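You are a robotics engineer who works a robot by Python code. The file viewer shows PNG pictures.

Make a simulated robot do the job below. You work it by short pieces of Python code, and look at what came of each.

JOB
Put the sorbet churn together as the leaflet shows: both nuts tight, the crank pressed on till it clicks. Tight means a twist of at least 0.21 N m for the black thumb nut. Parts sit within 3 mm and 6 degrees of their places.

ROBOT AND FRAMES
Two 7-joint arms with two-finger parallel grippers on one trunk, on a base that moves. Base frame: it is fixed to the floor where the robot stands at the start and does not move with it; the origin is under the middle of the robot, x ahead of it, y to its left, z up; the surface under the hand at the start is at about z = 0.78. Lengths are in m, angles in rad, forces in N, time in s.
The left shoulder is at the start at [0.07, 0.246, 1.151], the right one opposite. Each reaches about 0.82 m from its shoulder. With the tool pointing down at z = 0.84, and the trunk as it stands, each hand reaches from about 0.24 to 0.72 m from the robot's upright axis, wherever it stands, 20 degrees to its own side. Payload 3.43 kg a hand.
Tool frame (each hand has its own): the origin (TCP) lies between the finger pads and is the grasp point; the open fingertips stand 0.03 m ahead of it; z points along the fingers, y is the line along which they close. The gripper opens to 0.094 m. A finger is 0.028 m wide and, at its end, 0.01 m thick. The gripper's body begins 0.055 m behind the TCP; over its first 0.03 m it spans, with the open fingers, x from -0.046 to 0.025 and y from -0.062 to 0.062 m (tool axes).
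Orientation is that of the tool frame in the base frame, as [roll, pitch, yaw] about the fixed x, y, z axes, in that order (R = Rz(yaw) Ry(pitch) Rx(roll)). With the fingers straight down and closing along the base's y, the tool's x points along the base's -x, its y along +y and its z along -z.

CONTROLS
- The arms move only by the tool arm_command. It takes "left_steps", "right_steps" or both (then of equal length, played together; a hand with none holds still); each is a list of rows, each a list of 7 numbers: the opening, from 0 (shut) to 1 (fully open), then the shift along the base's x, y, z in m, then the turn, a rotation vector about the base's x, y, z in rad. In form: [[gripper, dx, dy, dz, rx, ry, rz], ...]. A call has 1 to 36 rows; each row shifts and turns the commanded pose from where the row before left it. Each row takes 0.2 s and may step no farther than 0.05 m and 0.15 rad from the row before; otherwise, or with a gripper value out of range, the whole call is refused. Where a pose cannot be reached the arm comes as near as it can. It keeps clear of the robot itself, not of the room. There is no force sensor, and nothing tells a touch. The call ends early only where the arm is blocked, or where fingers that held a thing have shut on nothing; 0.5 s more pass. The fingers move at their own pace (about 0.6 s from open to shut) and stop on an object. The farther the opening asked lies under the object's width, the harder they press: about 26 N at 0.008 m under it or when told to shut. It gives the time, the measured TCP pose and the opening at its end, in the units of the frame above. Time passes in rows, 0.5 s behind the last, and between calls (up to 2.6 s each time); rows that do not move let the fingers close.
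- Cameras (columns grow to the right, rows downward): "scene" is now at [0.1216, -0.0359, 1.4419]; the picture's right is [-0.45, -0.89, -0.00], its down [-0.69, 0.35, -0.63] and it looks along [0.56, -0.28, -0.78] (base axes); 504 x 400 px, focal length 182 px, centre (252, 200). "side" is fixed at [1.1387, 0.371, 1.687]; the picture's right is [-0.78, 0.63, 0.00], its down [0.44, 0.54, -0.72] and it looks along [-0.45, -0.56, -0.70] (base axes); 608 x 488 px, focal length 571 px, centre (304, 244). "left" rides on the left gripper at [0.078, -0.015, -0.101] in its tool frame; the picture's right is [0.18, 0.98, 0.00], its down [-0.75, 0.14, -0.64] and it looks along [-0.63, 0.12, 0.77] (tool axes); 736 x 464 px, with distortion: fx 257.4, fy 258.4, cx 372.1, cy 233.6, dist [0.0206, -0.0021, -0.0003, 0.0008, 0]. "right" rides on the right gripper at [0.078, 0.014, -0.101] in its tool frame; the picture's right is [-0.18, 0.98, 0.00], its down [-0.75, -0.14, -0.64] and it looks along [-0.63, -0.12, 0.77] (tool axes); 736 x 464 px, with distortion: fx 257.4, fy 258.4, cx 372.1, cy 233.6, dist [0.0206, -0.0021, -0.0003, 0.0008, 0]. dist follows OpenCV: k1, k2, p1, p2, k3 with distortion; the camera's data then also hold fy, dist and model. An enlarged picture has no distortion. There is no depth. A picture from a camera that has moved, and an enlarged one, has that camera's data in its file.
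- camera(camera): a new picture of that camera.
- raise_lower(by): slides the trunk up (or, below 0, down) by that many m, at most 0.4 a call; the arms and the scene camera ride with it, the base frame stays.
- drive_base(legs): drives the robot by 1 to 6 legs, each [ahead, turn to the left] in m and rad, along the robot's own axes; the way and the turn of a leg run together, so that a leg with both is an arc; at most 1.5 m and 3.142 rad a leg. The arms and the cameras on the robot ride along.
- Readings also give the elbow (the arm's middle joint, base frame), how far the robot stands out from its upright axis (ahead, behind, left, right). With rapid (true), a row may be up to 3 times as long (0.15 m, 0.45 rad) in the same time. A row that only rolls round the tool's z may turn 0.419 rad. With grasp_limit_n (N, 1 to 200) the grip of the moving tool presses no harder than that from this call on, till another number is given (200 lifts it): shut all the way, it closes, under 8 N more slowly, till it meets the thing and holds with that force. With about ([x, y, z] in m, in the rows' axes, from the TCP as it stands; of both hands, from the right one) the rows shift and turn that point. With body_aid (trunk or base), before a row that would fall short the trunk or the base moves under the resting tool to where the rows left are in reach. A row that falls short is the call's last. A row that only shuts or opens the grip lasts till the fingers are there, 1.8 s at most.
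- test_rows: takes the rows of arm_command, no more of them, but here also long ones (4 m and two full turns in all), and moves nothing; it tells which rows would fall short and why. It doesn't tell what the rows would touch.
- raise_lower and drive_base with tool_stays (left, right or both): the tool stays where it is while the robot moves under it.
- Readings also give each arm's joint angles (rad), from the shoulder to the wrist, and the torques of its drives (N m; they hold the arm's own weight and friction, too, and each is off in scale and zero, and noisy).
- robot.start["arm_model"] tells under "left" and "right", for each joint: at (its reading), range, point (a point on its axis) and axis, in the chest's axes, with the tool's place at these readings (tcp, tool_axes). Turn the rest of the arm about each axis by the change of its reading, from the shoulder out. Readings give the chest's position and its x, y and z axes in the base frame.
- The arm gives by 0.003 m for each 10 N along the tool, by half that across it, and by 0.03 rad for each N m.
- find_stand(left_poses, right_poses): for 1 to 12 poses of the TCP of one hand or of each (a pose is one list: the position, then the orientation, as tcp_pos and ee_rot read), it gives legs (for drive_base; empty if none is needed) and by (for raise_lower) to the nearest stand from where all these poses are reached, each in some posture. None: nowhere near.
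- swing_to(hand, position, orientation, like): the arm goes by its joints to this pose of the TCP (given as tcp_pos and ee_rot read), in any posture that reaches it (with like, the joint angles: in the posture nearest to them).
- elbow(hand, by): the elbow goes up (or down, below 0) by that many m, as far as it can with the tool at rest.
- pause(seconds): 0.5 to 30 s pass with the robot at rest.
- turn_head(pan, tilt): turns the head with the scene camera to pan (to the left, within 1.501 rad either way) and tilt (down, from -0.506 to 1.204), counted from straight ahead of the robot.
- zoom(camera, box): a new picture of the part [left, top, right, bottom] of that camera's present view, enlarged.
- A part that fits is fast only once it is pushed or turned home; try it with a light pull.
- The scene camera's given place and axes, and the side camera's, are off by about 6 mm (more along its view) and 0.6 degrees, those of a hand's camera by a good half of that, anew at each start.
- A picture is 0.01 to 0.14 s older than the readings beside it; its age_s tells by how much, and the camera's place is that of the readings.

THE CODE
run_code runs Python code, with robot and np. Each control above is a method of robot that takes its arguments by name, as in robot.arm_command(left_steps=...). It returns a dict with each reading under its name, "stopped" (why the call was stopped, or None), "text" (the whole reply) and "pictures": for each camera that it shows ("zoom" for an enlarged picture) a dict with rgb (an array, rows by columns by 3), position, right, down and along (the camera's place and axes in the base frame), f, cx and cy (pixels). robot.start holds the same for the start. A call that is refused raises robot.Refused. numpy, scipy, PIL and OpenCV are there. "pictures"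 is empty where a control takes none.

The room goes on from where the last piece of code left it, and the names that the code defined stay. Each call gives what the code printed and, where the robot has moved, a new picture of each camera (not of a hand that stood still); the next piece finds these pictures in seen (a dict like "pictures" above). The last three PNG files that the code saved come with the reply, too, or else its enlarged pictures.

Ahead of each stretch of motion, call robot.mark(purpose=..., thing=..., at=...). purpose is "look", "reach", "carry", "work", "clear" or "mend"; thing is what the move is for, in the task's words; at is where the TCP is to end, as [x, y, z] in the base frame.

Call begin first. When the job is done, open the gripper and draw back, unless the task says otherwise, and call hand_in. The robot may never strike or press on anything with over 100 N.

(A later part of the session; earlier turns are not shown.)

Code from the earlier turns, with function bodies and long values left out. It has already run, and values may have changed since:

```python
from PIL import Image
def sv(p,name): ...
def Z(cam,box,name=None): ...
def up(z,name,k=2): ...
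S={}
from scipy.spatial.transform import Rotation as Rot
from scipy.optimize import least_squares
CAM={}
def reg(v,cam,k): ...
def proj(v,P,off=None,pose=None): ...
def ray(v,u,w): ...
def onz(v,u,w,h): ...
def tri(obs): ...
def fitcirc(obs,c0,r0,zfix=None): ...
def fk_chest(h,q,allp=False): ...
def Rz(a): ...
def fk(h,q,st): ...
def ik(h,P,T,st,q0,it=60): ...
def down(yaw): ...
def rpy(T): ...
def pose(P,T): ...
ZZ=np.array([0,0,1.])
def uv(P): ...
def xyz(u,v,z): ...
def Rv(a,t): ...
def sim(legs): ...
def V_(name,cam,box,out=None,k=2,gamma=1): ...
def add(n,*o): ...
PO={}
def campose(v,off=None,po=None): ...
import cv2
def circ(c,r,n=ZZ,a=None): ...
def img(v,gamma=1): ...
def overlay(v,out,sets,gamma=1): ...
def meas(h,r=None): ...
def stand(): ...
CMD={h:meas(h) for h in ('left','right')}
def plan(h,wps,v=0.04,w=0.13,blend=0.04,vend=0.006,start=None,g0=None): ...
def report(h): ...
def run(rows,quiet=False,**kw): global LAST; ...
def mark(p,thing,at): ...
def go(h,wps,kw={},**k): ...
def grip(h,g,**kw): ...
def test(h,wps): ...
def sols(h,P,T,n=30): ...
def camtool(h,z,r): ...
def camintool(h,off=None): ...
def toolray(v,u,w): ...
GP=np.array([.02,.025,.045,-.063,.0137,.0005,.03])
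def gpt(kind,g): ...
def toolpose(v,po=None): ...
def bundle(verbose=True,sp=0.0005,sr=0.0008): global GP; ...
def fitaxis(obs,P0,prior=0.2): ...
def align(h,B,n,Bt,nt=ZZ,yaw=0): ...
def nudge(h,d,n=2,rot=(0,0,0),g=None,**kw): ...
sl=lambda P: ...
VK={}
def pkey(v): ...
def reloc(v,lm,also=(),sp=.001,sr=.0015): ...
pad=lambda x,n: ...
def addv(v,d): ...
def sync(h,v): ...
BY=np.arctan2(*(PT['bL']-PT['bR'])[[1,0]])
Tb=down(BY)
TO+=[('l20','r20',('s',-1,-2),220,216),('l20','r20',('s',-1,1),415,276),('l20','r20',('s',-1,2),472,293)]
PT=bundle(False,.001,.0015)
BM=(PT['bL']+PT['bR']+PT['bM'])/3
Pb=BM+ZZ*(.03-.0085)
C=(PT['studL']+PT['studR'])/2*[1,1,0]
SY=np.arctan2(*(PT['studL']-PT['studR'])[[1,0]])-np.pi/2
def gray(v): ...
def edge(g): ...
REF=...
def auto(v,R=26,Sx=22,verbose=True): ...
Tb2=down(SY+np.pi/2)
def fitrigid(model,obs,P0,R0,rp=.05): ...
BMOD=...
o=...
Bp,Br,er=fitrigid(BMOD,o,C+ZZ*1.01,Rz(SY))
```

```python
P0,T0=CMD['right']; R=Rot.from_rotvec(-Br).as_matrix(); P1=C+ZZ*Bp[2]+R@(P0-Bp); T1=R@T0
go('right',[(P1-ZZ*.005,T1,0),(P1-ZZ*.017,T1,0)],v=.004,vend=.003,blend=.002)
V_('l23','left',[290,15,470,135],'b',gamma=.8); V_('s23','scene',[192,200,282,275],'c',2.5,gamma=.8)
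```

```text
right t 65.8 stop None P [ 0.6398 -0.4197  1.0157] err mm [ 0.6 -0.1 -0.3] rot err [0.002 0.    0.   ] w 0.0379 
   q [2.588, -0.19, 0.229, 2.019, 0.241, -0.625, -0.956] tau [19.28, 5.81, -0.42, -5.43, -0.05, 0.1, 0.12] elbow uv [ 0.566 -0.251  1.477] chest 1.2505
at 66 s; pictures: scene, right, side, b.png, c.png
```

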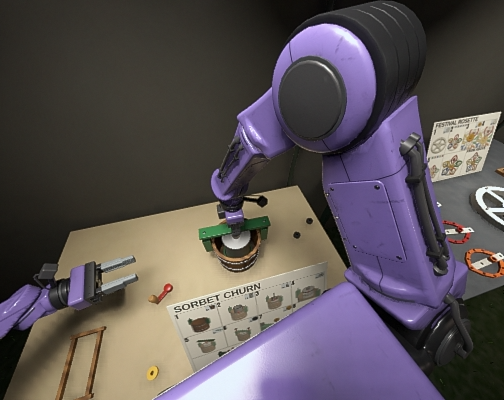

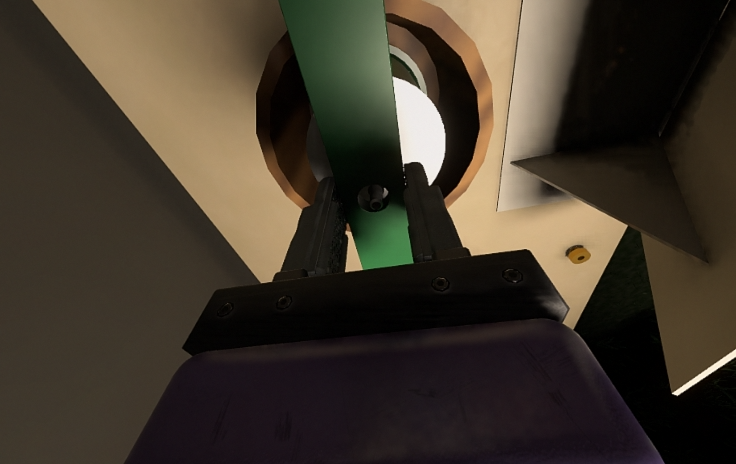

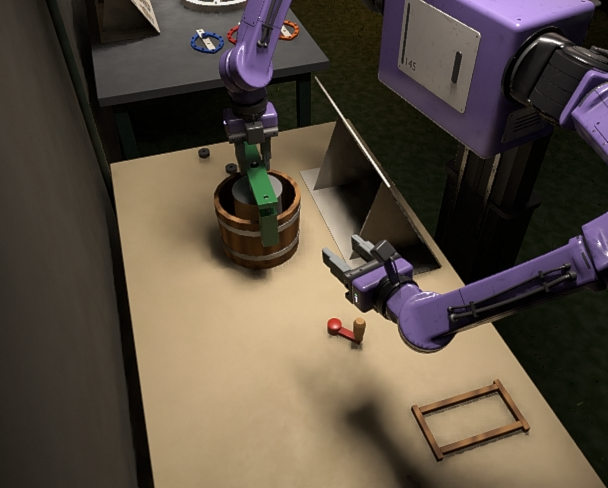

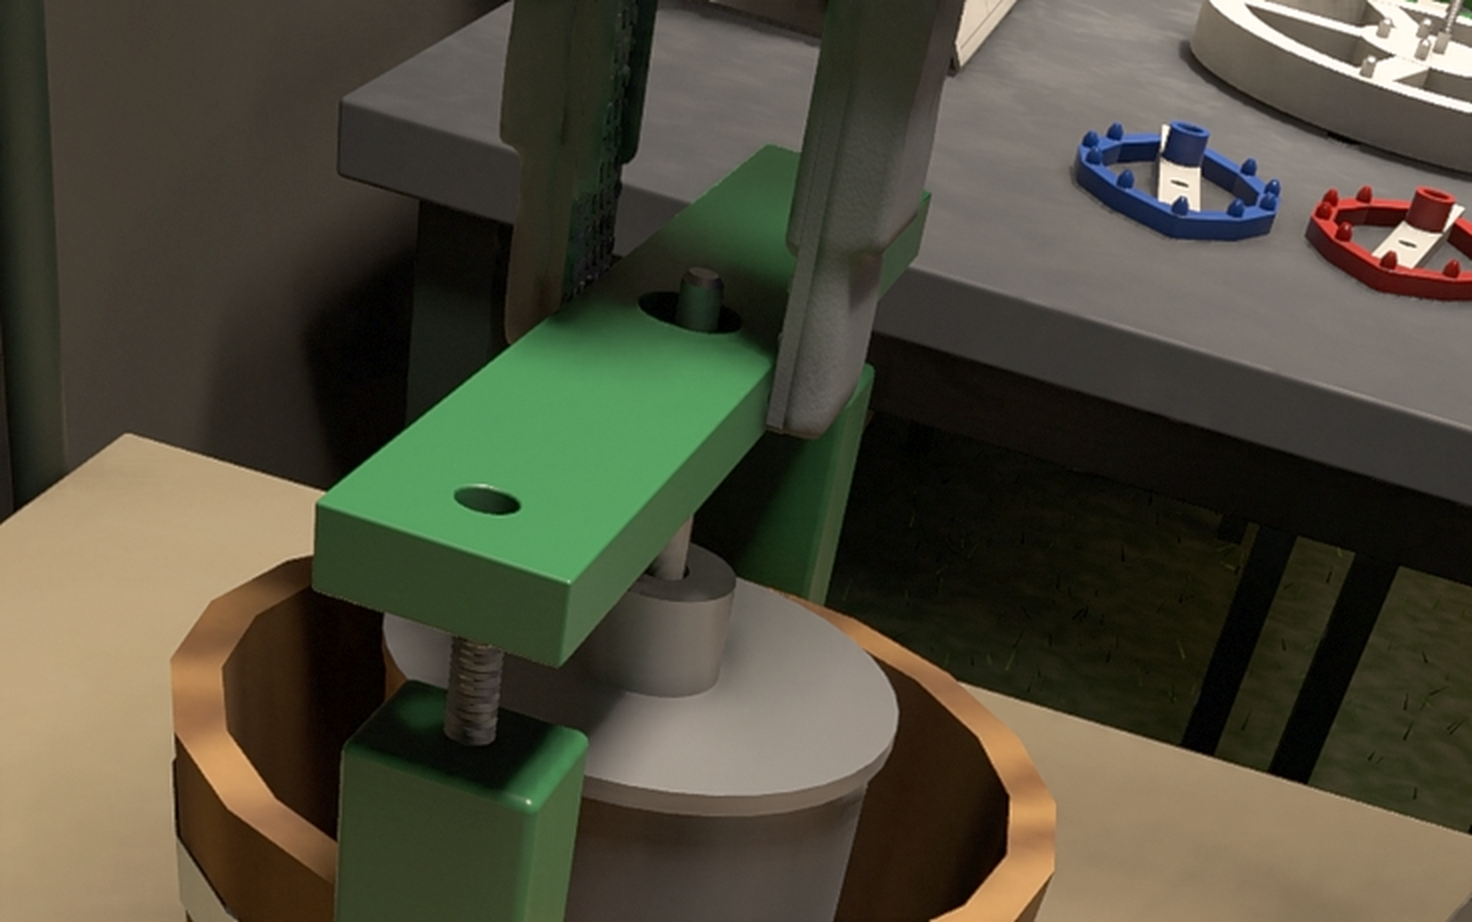

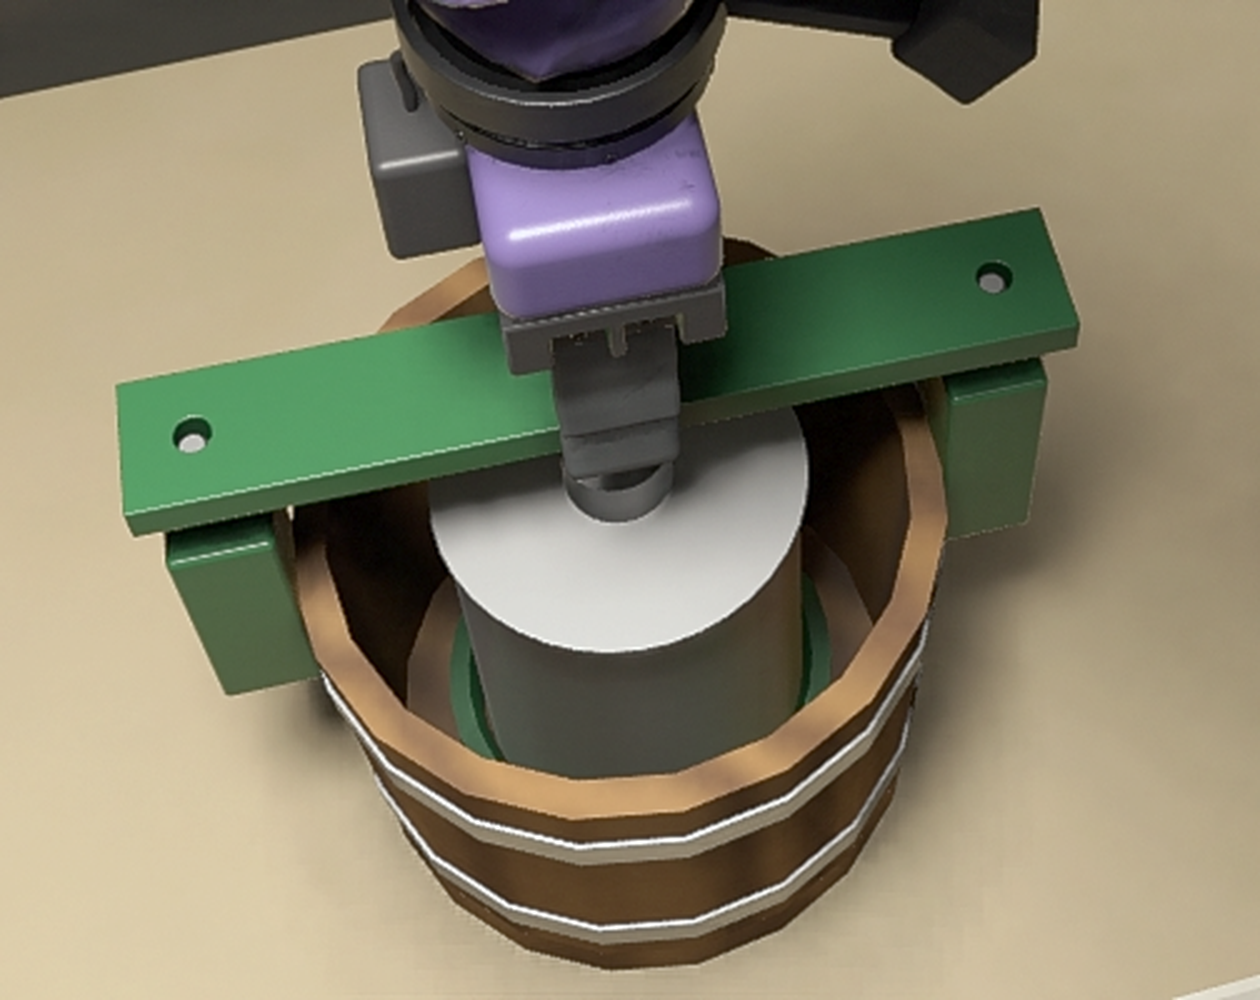

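```python
auto('l23');auto('s23')
o=[('L','l23',487,500),('M','l23',690,313),('c2','l23',316,505),('c3','l23',571,583),('c1','l23',771,144),('L','s23',192.5,435),('R','s23',994.5,277),('c1','s23',1038,208),('c2','s23',116,385),('c3','s23',126,514),('c4','s23',1080,321)]
Bp,Br,er=fitrigid(BMOD,o,C+ZZ*1.0,Rz(SY)); print(Bp,Br,er,C)
P0=CMD['right'][0]; d=(C-Bp)*[.8,.8,0]; dz=.9714-Bp[2]-.001
go('right',[(P0+d+ZZ*dz*.3,None,0),(P0+d+ZZ*dz,None,0)],v=.007,vend=.0015,blend=.002)
V_('l24','left',[290,15,470,135],'b',gamma=.8); V_('s24','scene',[192,200,282,275],'c',2.5,gamma=.8)
```

```text
auto l23 4 [ 0.0002  0.0007 -0.0001 -0.0005 -0.0013  0.0004] rms 0.28
auto s23 8 [-0.     -0.     -0.0002 -0.0001  0.     -0.0001] rms 0.89
[ 0.6397 -0.4192  0.9945] [ 0.0072  0.0122 -0.0047] [-0.5  2.   0.9 -0.3  1.  -0.4 -1.5 -2.2 -2.8 -1.8  0.2  0.2  0.   0.5  0.1  0.3  2.4  0.5 -0.7  1.3 -1.1  2.9] [ 0.6396 -0.4183  0.    ]
right t 67.5 stop None P [ 0.6391 -0.4195  0.9937] err mm [-0.  -0.7  1.8] rot err [-0.001  0.003 -0.002] w 0.0379 
   q [2.524, -0.206, 0.22, 2.004, 0.223, -0.569, -0.967] tau [15.81, 3.96, -0.27, -3.74, 0.13, 0.03, 0.18] elbow uv [ 0.579 -0.245  1.466] chest 1.2504
at 68 s; pictures: scene, right, side, b.png, c.png
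```

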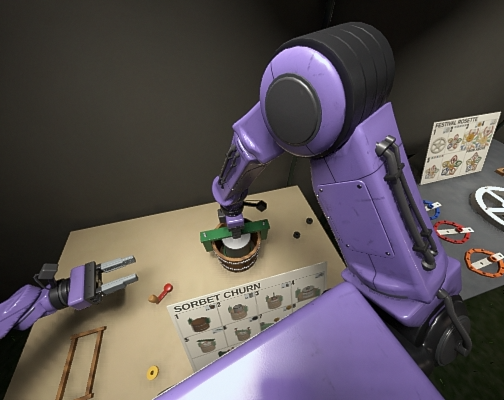

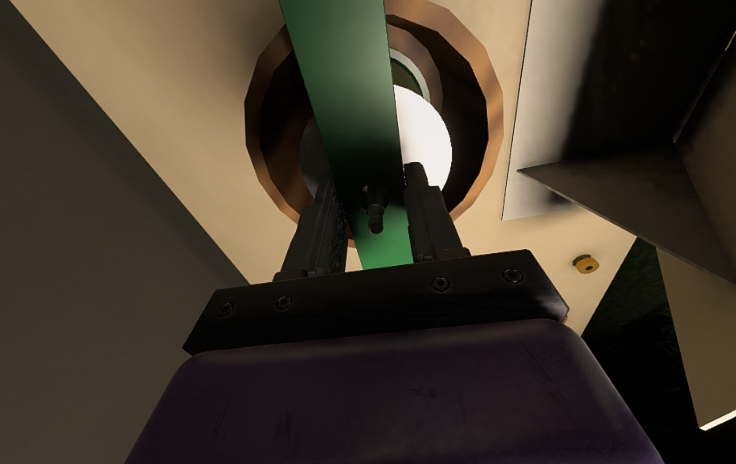

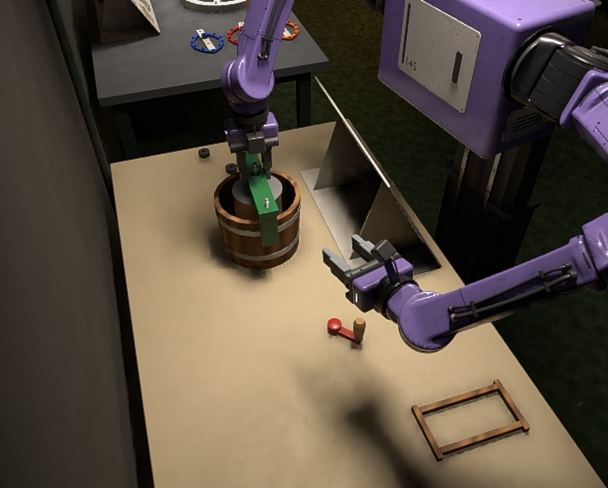

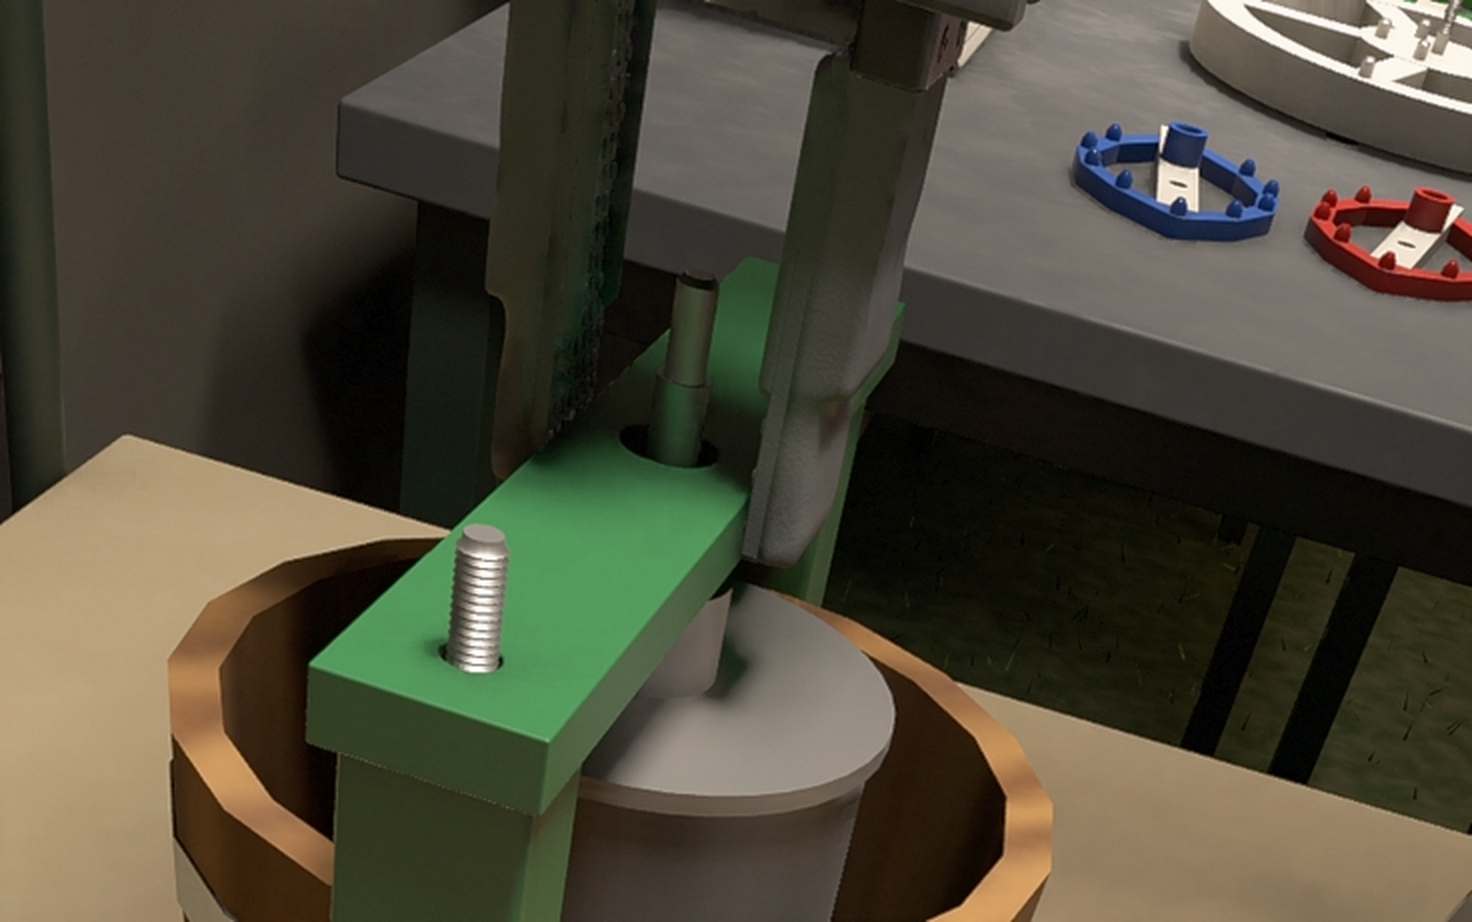

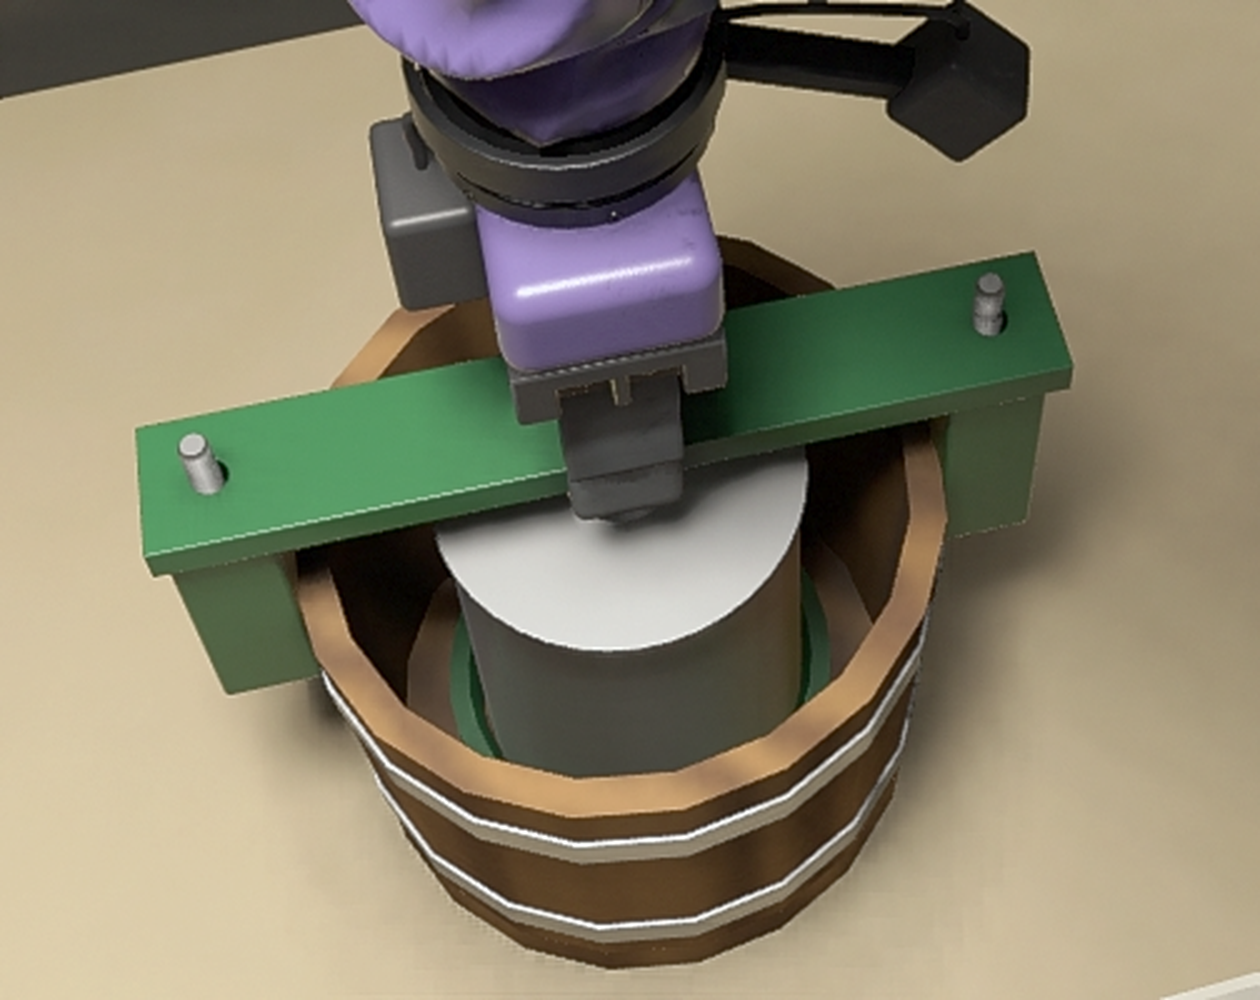

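```python
V_('d25','side',[190,138,246,182],'a',gamma=.7); V_('s25','scene',[286,212,320,242],'b',2.5,gamma=.7)
from scipy.ndimage import map_coordinates
def rectify(v,c,half=.022,n=440,gamma=.6):
    g=np.linspace(-half,half,n); X,Y=np.meshgrid(g,-g); P=c+np.stack([X,Y,0*X],-1)
    p=proj(v,P)/CAM[v][1]-.5
    return np.stack([map_coordinates(255*(S[v]['rgb'][...,k]/255.)**gamma,[p[...,1],p[...,0]],order=3) for k in range(3)],-1).clip(0,255).astype(np.uint8)
Image.fromarray(np.vstack([np.hstack([rectify(v,PT['nutA']) for v in ['d8b','s25','r14b']]),np.hstack([rectify(v,PT['nutB']) for v in ['d25','s25','r3c']])])).save('c.png')
```

```text
at 68 s; pictures: a.png, b.png, c.png
```

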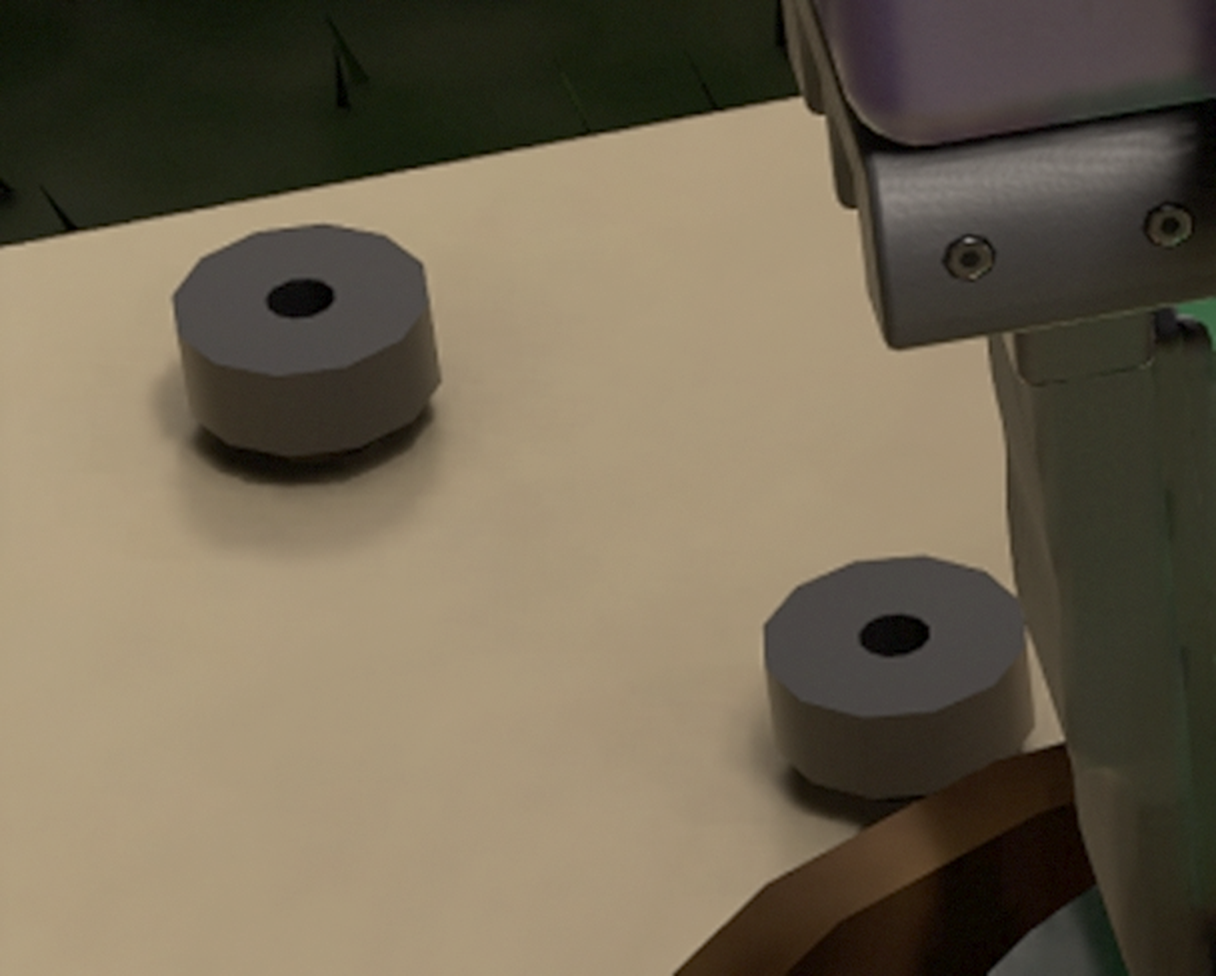

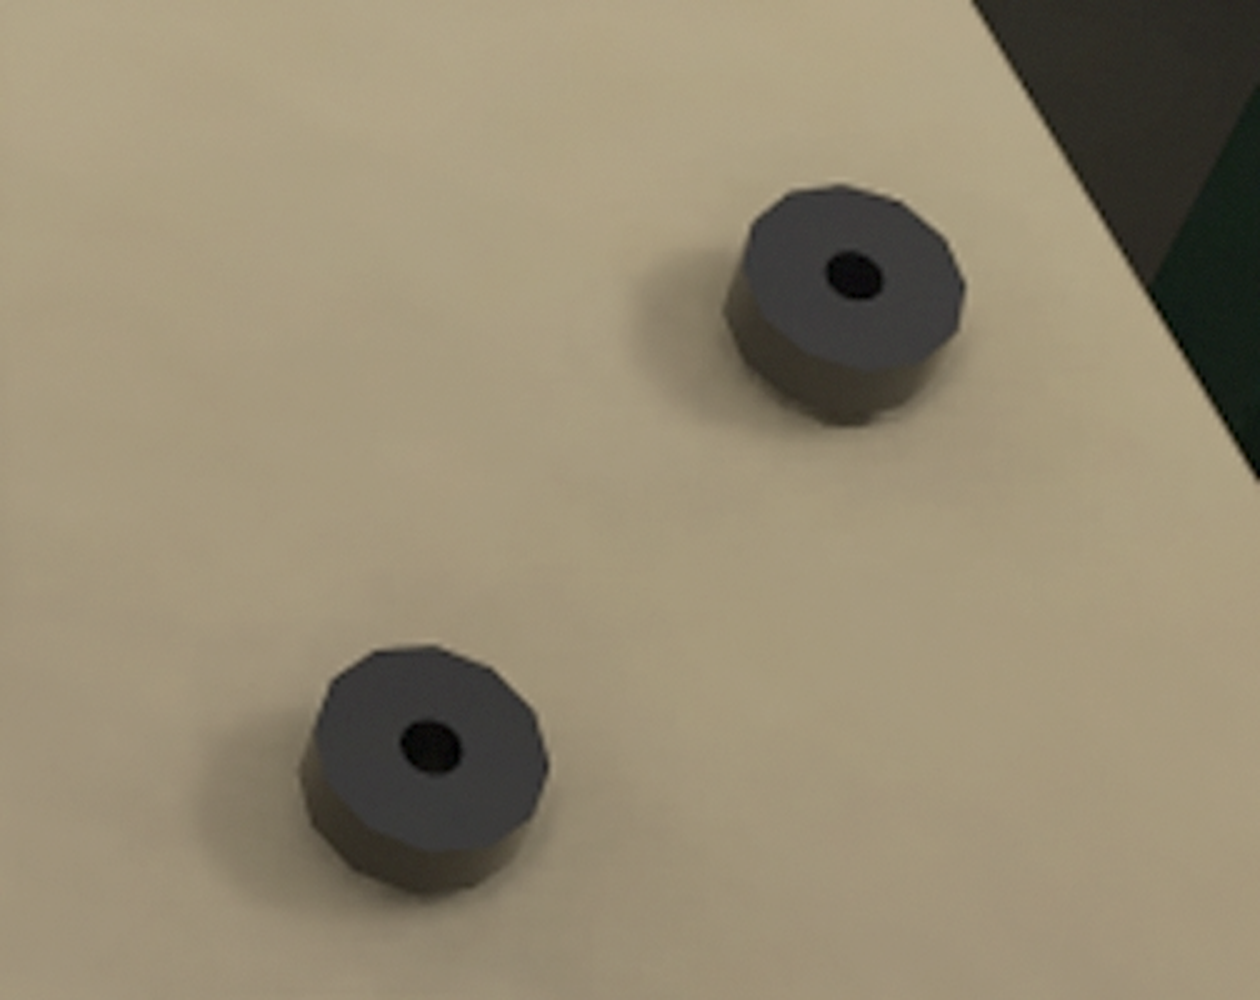

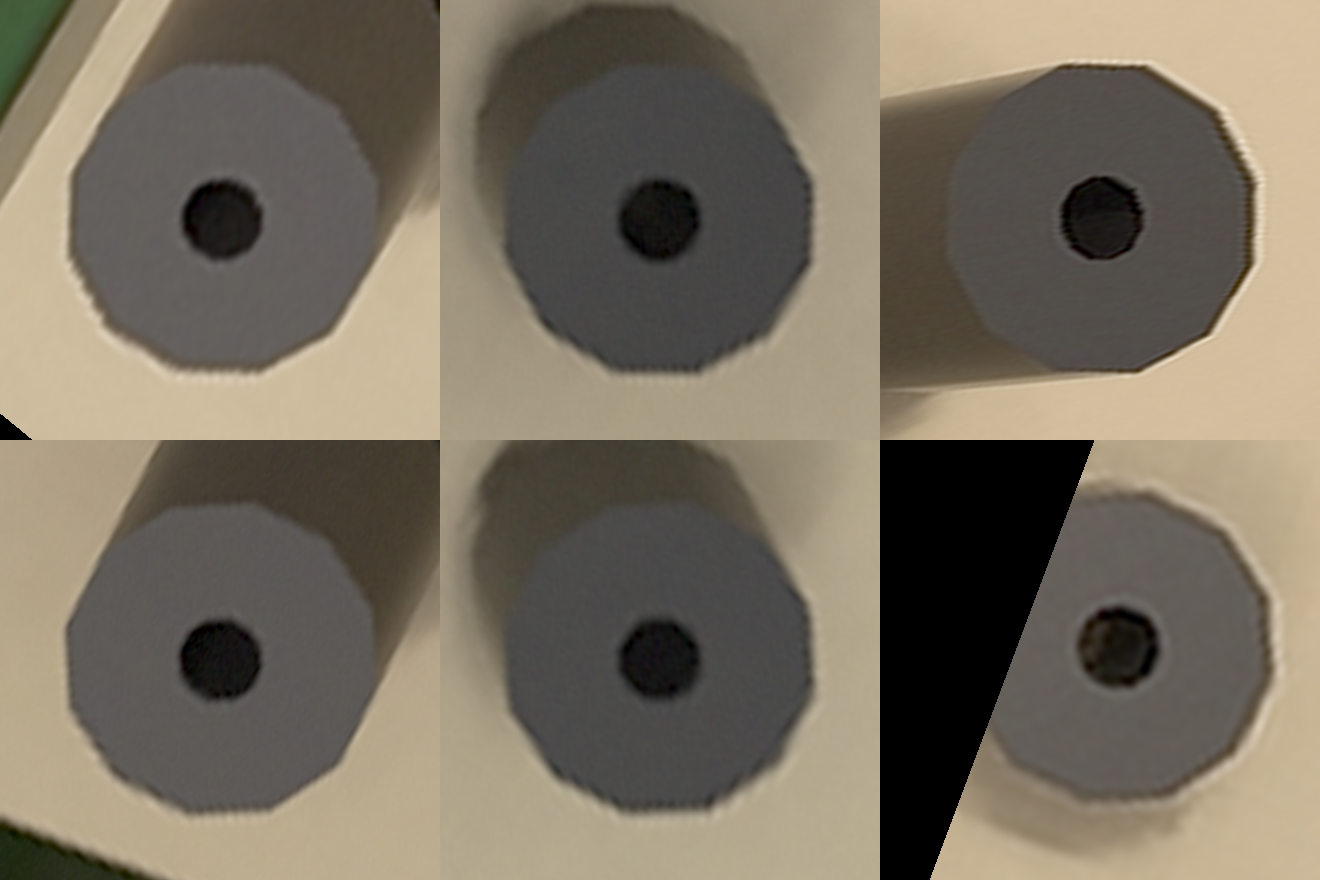

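```python
Tn=down(np.radians(120)); Pn=PT['nutA']+ZZ*.017
P0=CMD['right'][0]
W=[(P0+ZZ*.075,None,.55),(xyz(.752,-.41,1.05),down(1.8),.5),(Pn+ZZ*.12,Tn,.5),(Pn+ZZ*.03,Tn,.5)]
rows=[[.55,0,0,0,0,0,0]]+plan('right',W,g0=.55,blend=.03)[0]
t=robot.test_rows(right_steps=rows+[[.6,0,0,-.03,0,0,0]])['text']; print(t)
if 'every row' in t:
    mark('clear','bridge',P0+ZZ*.07); grip('right',.55,quiet=True)
    mark('reach','thumb nut',Pn); run({'right':rows[1:]})
    V_('r26','right',[230,70,530,270],'a',gamma=.7); V_('d26','side',[180,105,280,185],'b',gamma=.6); V_('s26','scene',[192,200,282,275],'c',2.5)
```

```text
every row is in reach
right t 72.2 stop None P [ 0.5457 -0.6761  0.8446] err mm [-1.2  1.1  0. ] rot err [ 0.003 -0.005  0.002] w 0.0458 
   q [2.131, 0.548, -0.157, 1.885, -0.646, -0.244, -2.061] tau [18.06, -4.7, 0.56, -1.95, -0.07, 0.13, 0.07] elbow uv [ 0.657 -0.452  1.355] chest 1.2499
at 72 s; pictures: scene, right, side, a.png, b.png, c.png
```

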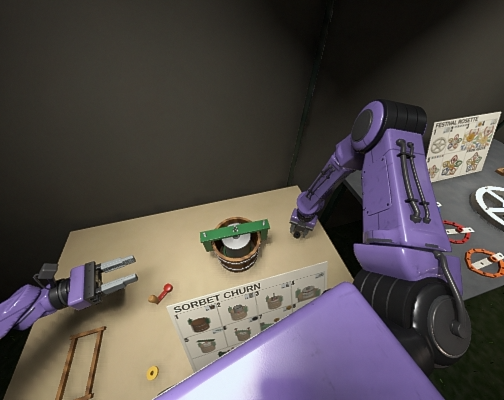

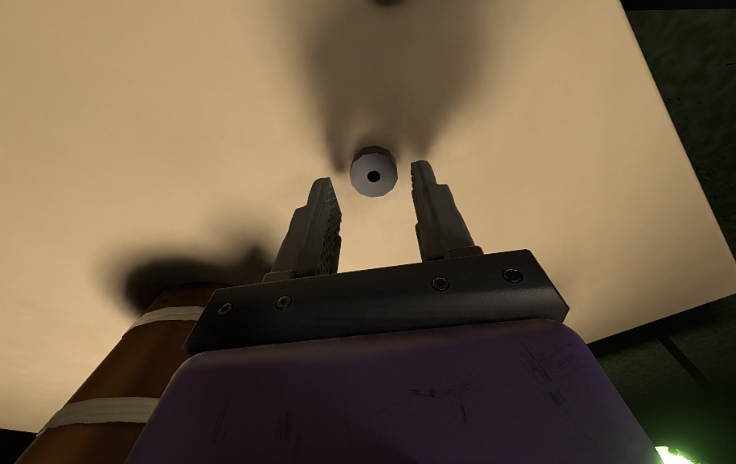

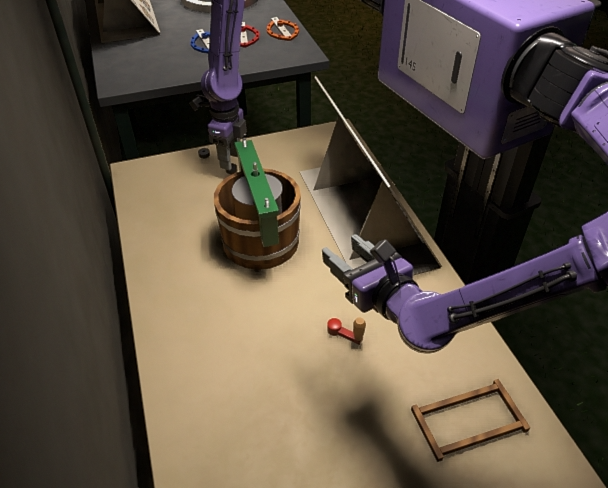

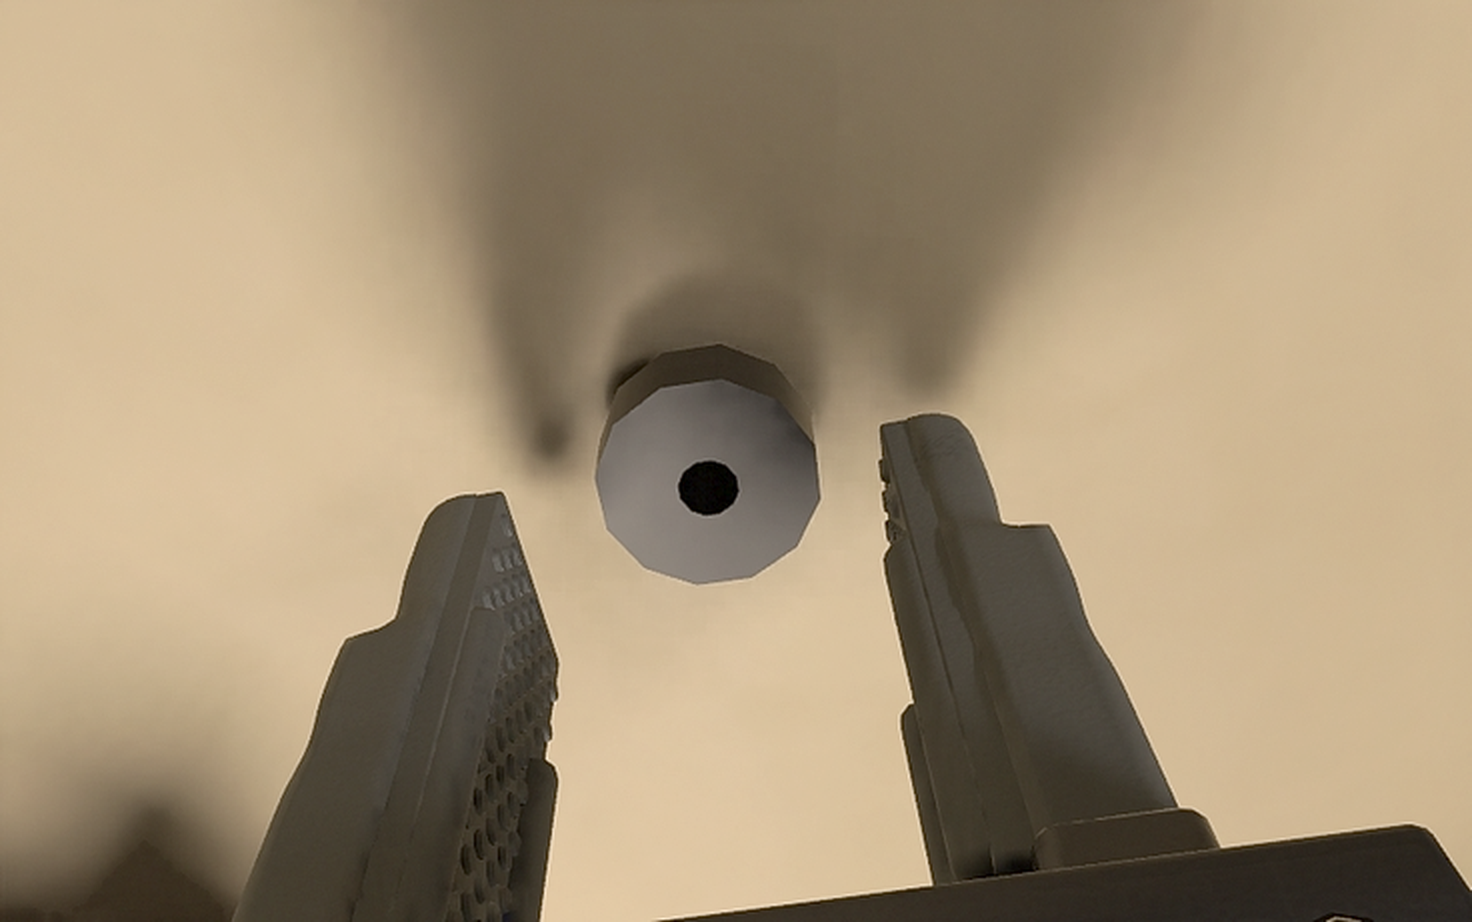

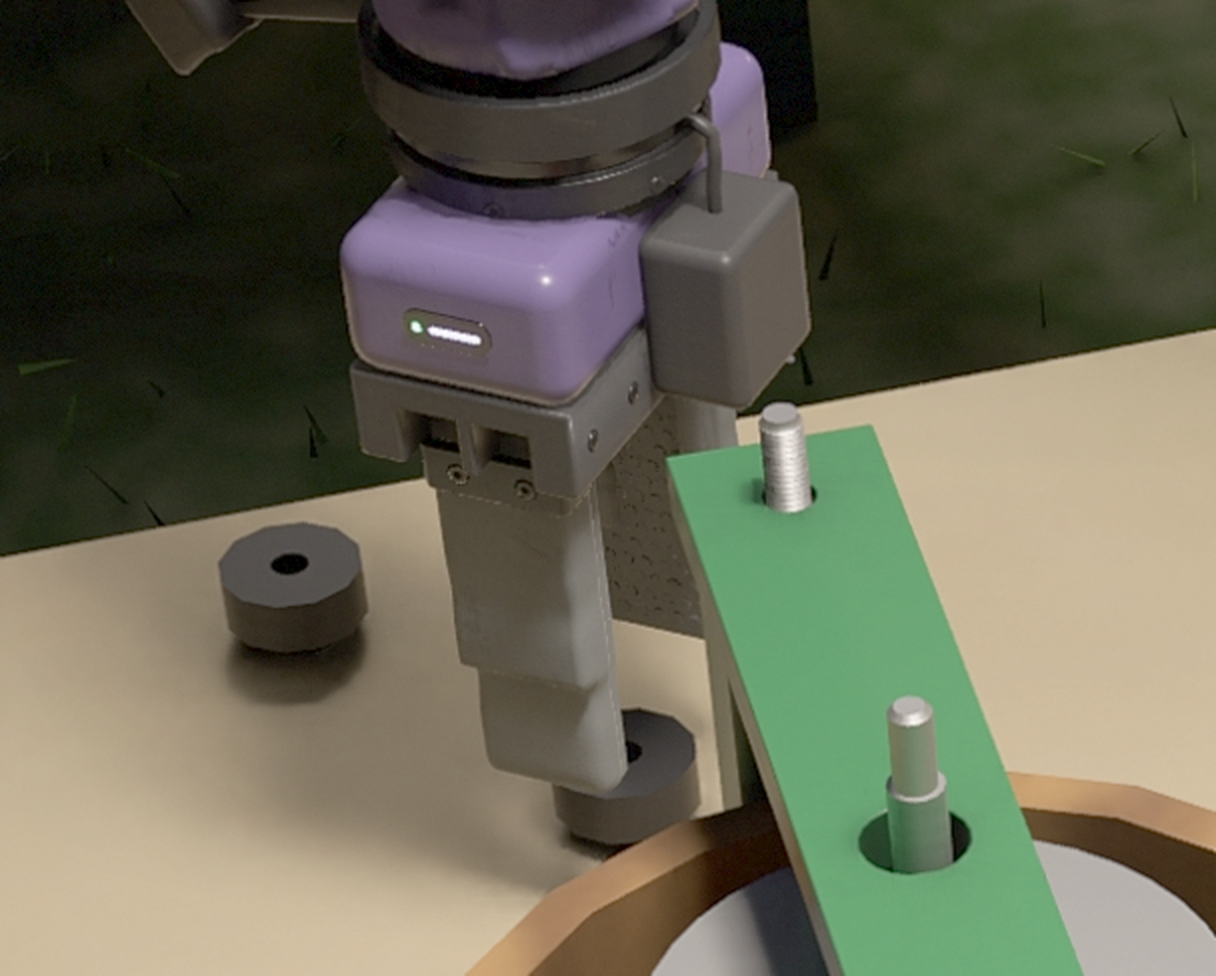

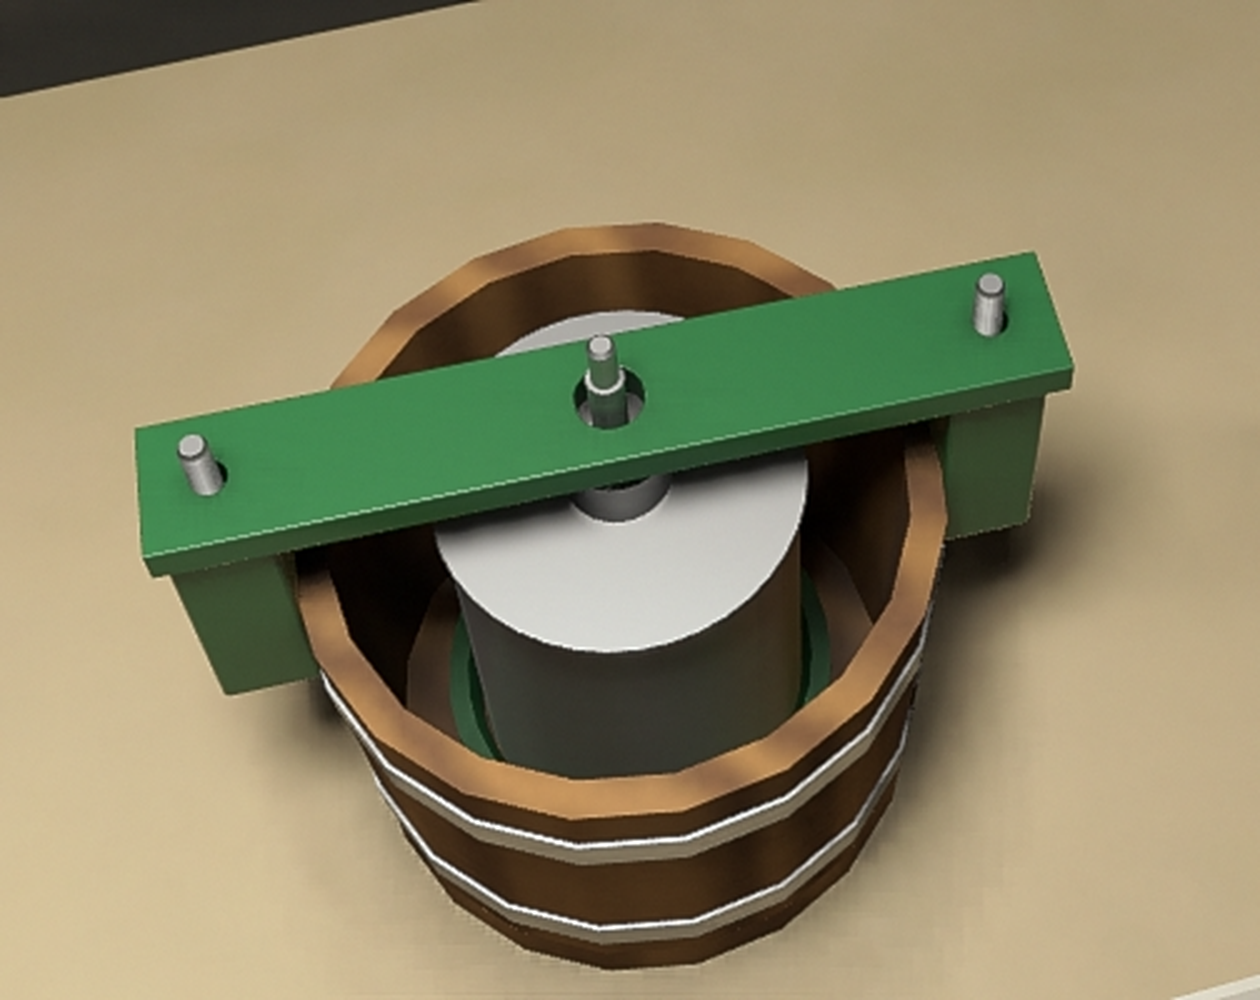

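```python
def toolproj(v,P):
    p,R=camintool(CAM[v][0]); return proj(v,P,pose=(p,R))
RV=.01584
def nutfit(v,pts,z0=.047):
    def res(x):
        a=x[3]+np.radians(15+30*np.arange(12)); Q=toolproj(v,x[:3]+RV*np.c_[np.cos(a),np.sin(a),0*a])
        return np.concatenate([Q[np.argmin(np.linalg.norm(Q-p,axis=1))]-p for p in np.array(pts,float)])
    s=least_squares(res,[0,0,z0,0],x_scale=.001); return s.x,np.abs(s.fun).max()
x,er=nutfit('r26',[(721,379),(777,398),(815,444),(820,497),(797,547),(752,577),(696,584),(644,568),(606,528),(595,476),(615,424),(662,387)]); print(x,er)
P,T=sync('right','r26'); print(T.T@(PT['nutA']-P))
print('side screws',proj('d26',P+T@gpt(('s',-1,-2),GP)),proj('d26',P+T@gpt(('s',-1,-1),GP)))
P2=PT['nutA']-T@x[:3]; print(P2-CMD['right'][0],proj('d26',P2+T@gpt(('s',-1,-2),GP)),proj('d26',P2+T@gpt(('s',-1,-1),GP)),proj('d26',PT['nutB']),proj('d26',PT['studR']))
CMD['right']=(P2,T)
go('right',[(Pn,Tn,.5)],v=.012,vend=.002)
V_('r27','right',[300,140,450,240],'a',gamma=.6)
```

```text
[0.0015 0.0005 0.0456 0.0314] 2.0476970302675
sync right [-0.1  0.4 -1.8] [ 0.0054 -0.0018  0.0028]
[0.0005 0.0003 0.0452]
side screws [591.1696 444.64  ] [631.1798 396.8215]
[-0.0004  0.0013 -0.0014] [594.873  444.4084] [634.8704 396.5692] [290.1158 564.3681] [780.6082 414.0696]
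right t 73.5 stop None P [ 0.5466 -0.678   0.8163] err mm [-0.3 -0.8  1.7] rot err [-0.005  0.004  0.001] w 0.0458 
   q [2.019, 0.539, -0.12, 1.813, -0.654, -0.211, -2.056] tau [18.38, -3.52, 0.75, -2.12, -0.05, 0.16, 0.08] elbow uv [ 0.673 -0.45   1.331] chest 1.2499
at 74 s; pictures: scene, right, side, a.png
```

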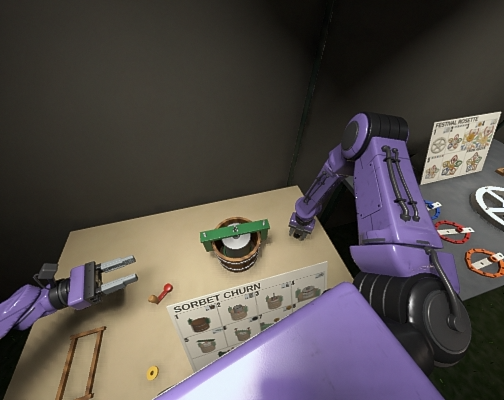

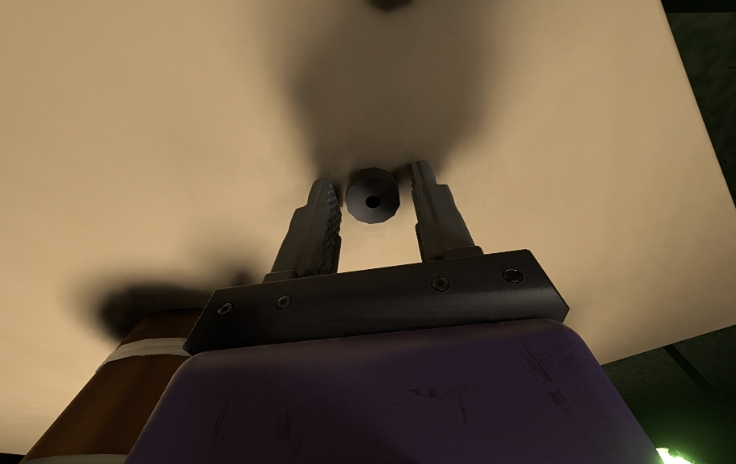

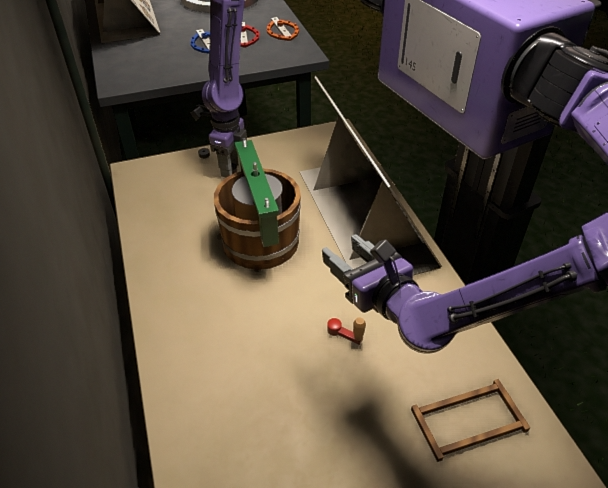

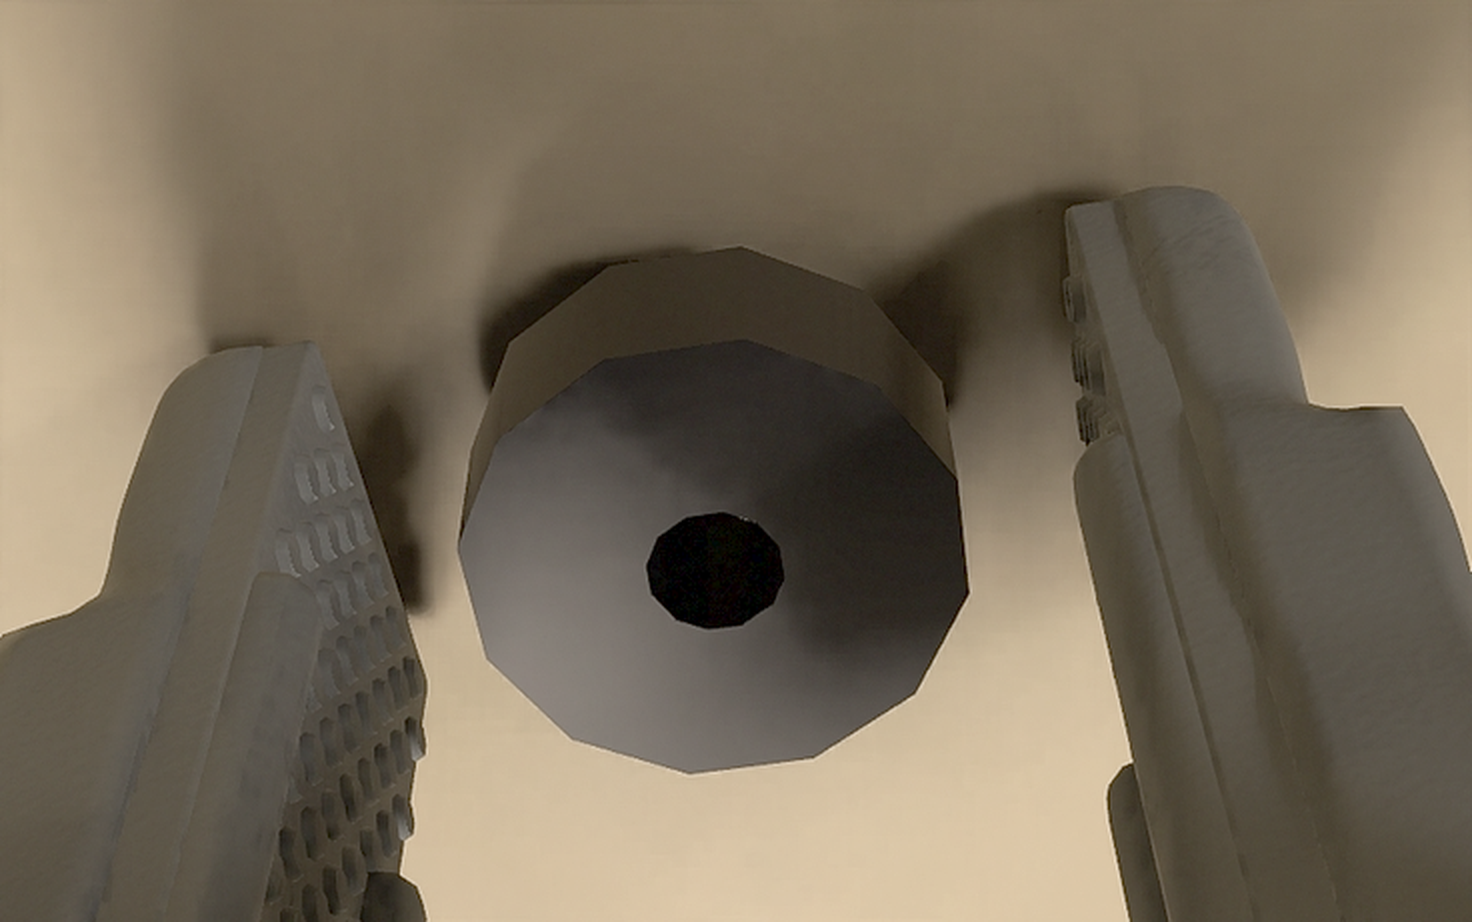

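```python
x,er=nutfit('r27',[(745,339),(876,383),(958,479),(970,593),(915,693),(814,758),(691,774),(573,740),(487,659),(457,548),(498,436),(606,360)],.017); print(x,er)
if abs(x[0])<.001:
    grip('right',0)
    SR=PT['studR'].copy(); Y0=2.72; Ts=down(Y0); Ph=SR+ZZ*(.0168+x[2]+.006)
    W=[(Pn+ZZ*.12,Tn,0),(xyz(.75,-.40,1.055),down(2.3),0),(Ph+ZZ*.03,Ts,0),(Ph,Ts,0)]
    rows=plan('right',W,blend=.03,vend=.003)[0]; t=robot.test_rows(right_steps=rows+[[0,0,0,-.02,0,0,0]]+[[0,0,0,0,0,0,-1.4]]*4)['text']; print(t)
    if 'every row' in t:
        mark('carry','thumb nut',Ph); run({'right':rows})
        V_('r28','right',[300,140,450,240],'a',gamma=.6); V_('l28','left',[345,15,445,82],'b',gamma=.6); V_('s28','scene',[230,200,290,250],'c',2.5,gamma=.6)
```

```text
[ 0.0002 -0.0005  0.0174  0.0283] 2.1343273058789123
right t 74.1 stop None P [ 0.5467 -0.678   0.8162] err mm [-0.2 -0.8  1.6] rot err [-0.004  0.002  0.001] w 0.0304 
   q [2.018, 0.541, -0.12, 1.813, -0.654, -0.211, -2.056] tau [18.98, -4.73, 0.5, -1.79, 0.05, 0.08, 0.13] elbow uv [ 0.673 -0.45   1.331] chest 1.2499
every row is in reach
right t 77.3 stop None P [ 0.5997 -0.5163  1.0331] err mm [ 0.2 -2.3  1.8] rot err [-0.009 -0.001 -0.002] w 0.0304 
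   q [2.663, 0.335, 0.164, 2.18, -0.497, -0.726, -2.119] tau [16.26, -2.83, 1.75, -3.92, -0.09, 0.14, 0.14] elbow uv [ 0.576 -0.404  1.481] chest 1.2496
at 77 s; pictures: scene, right, side, a.png, b.png, c.png
```

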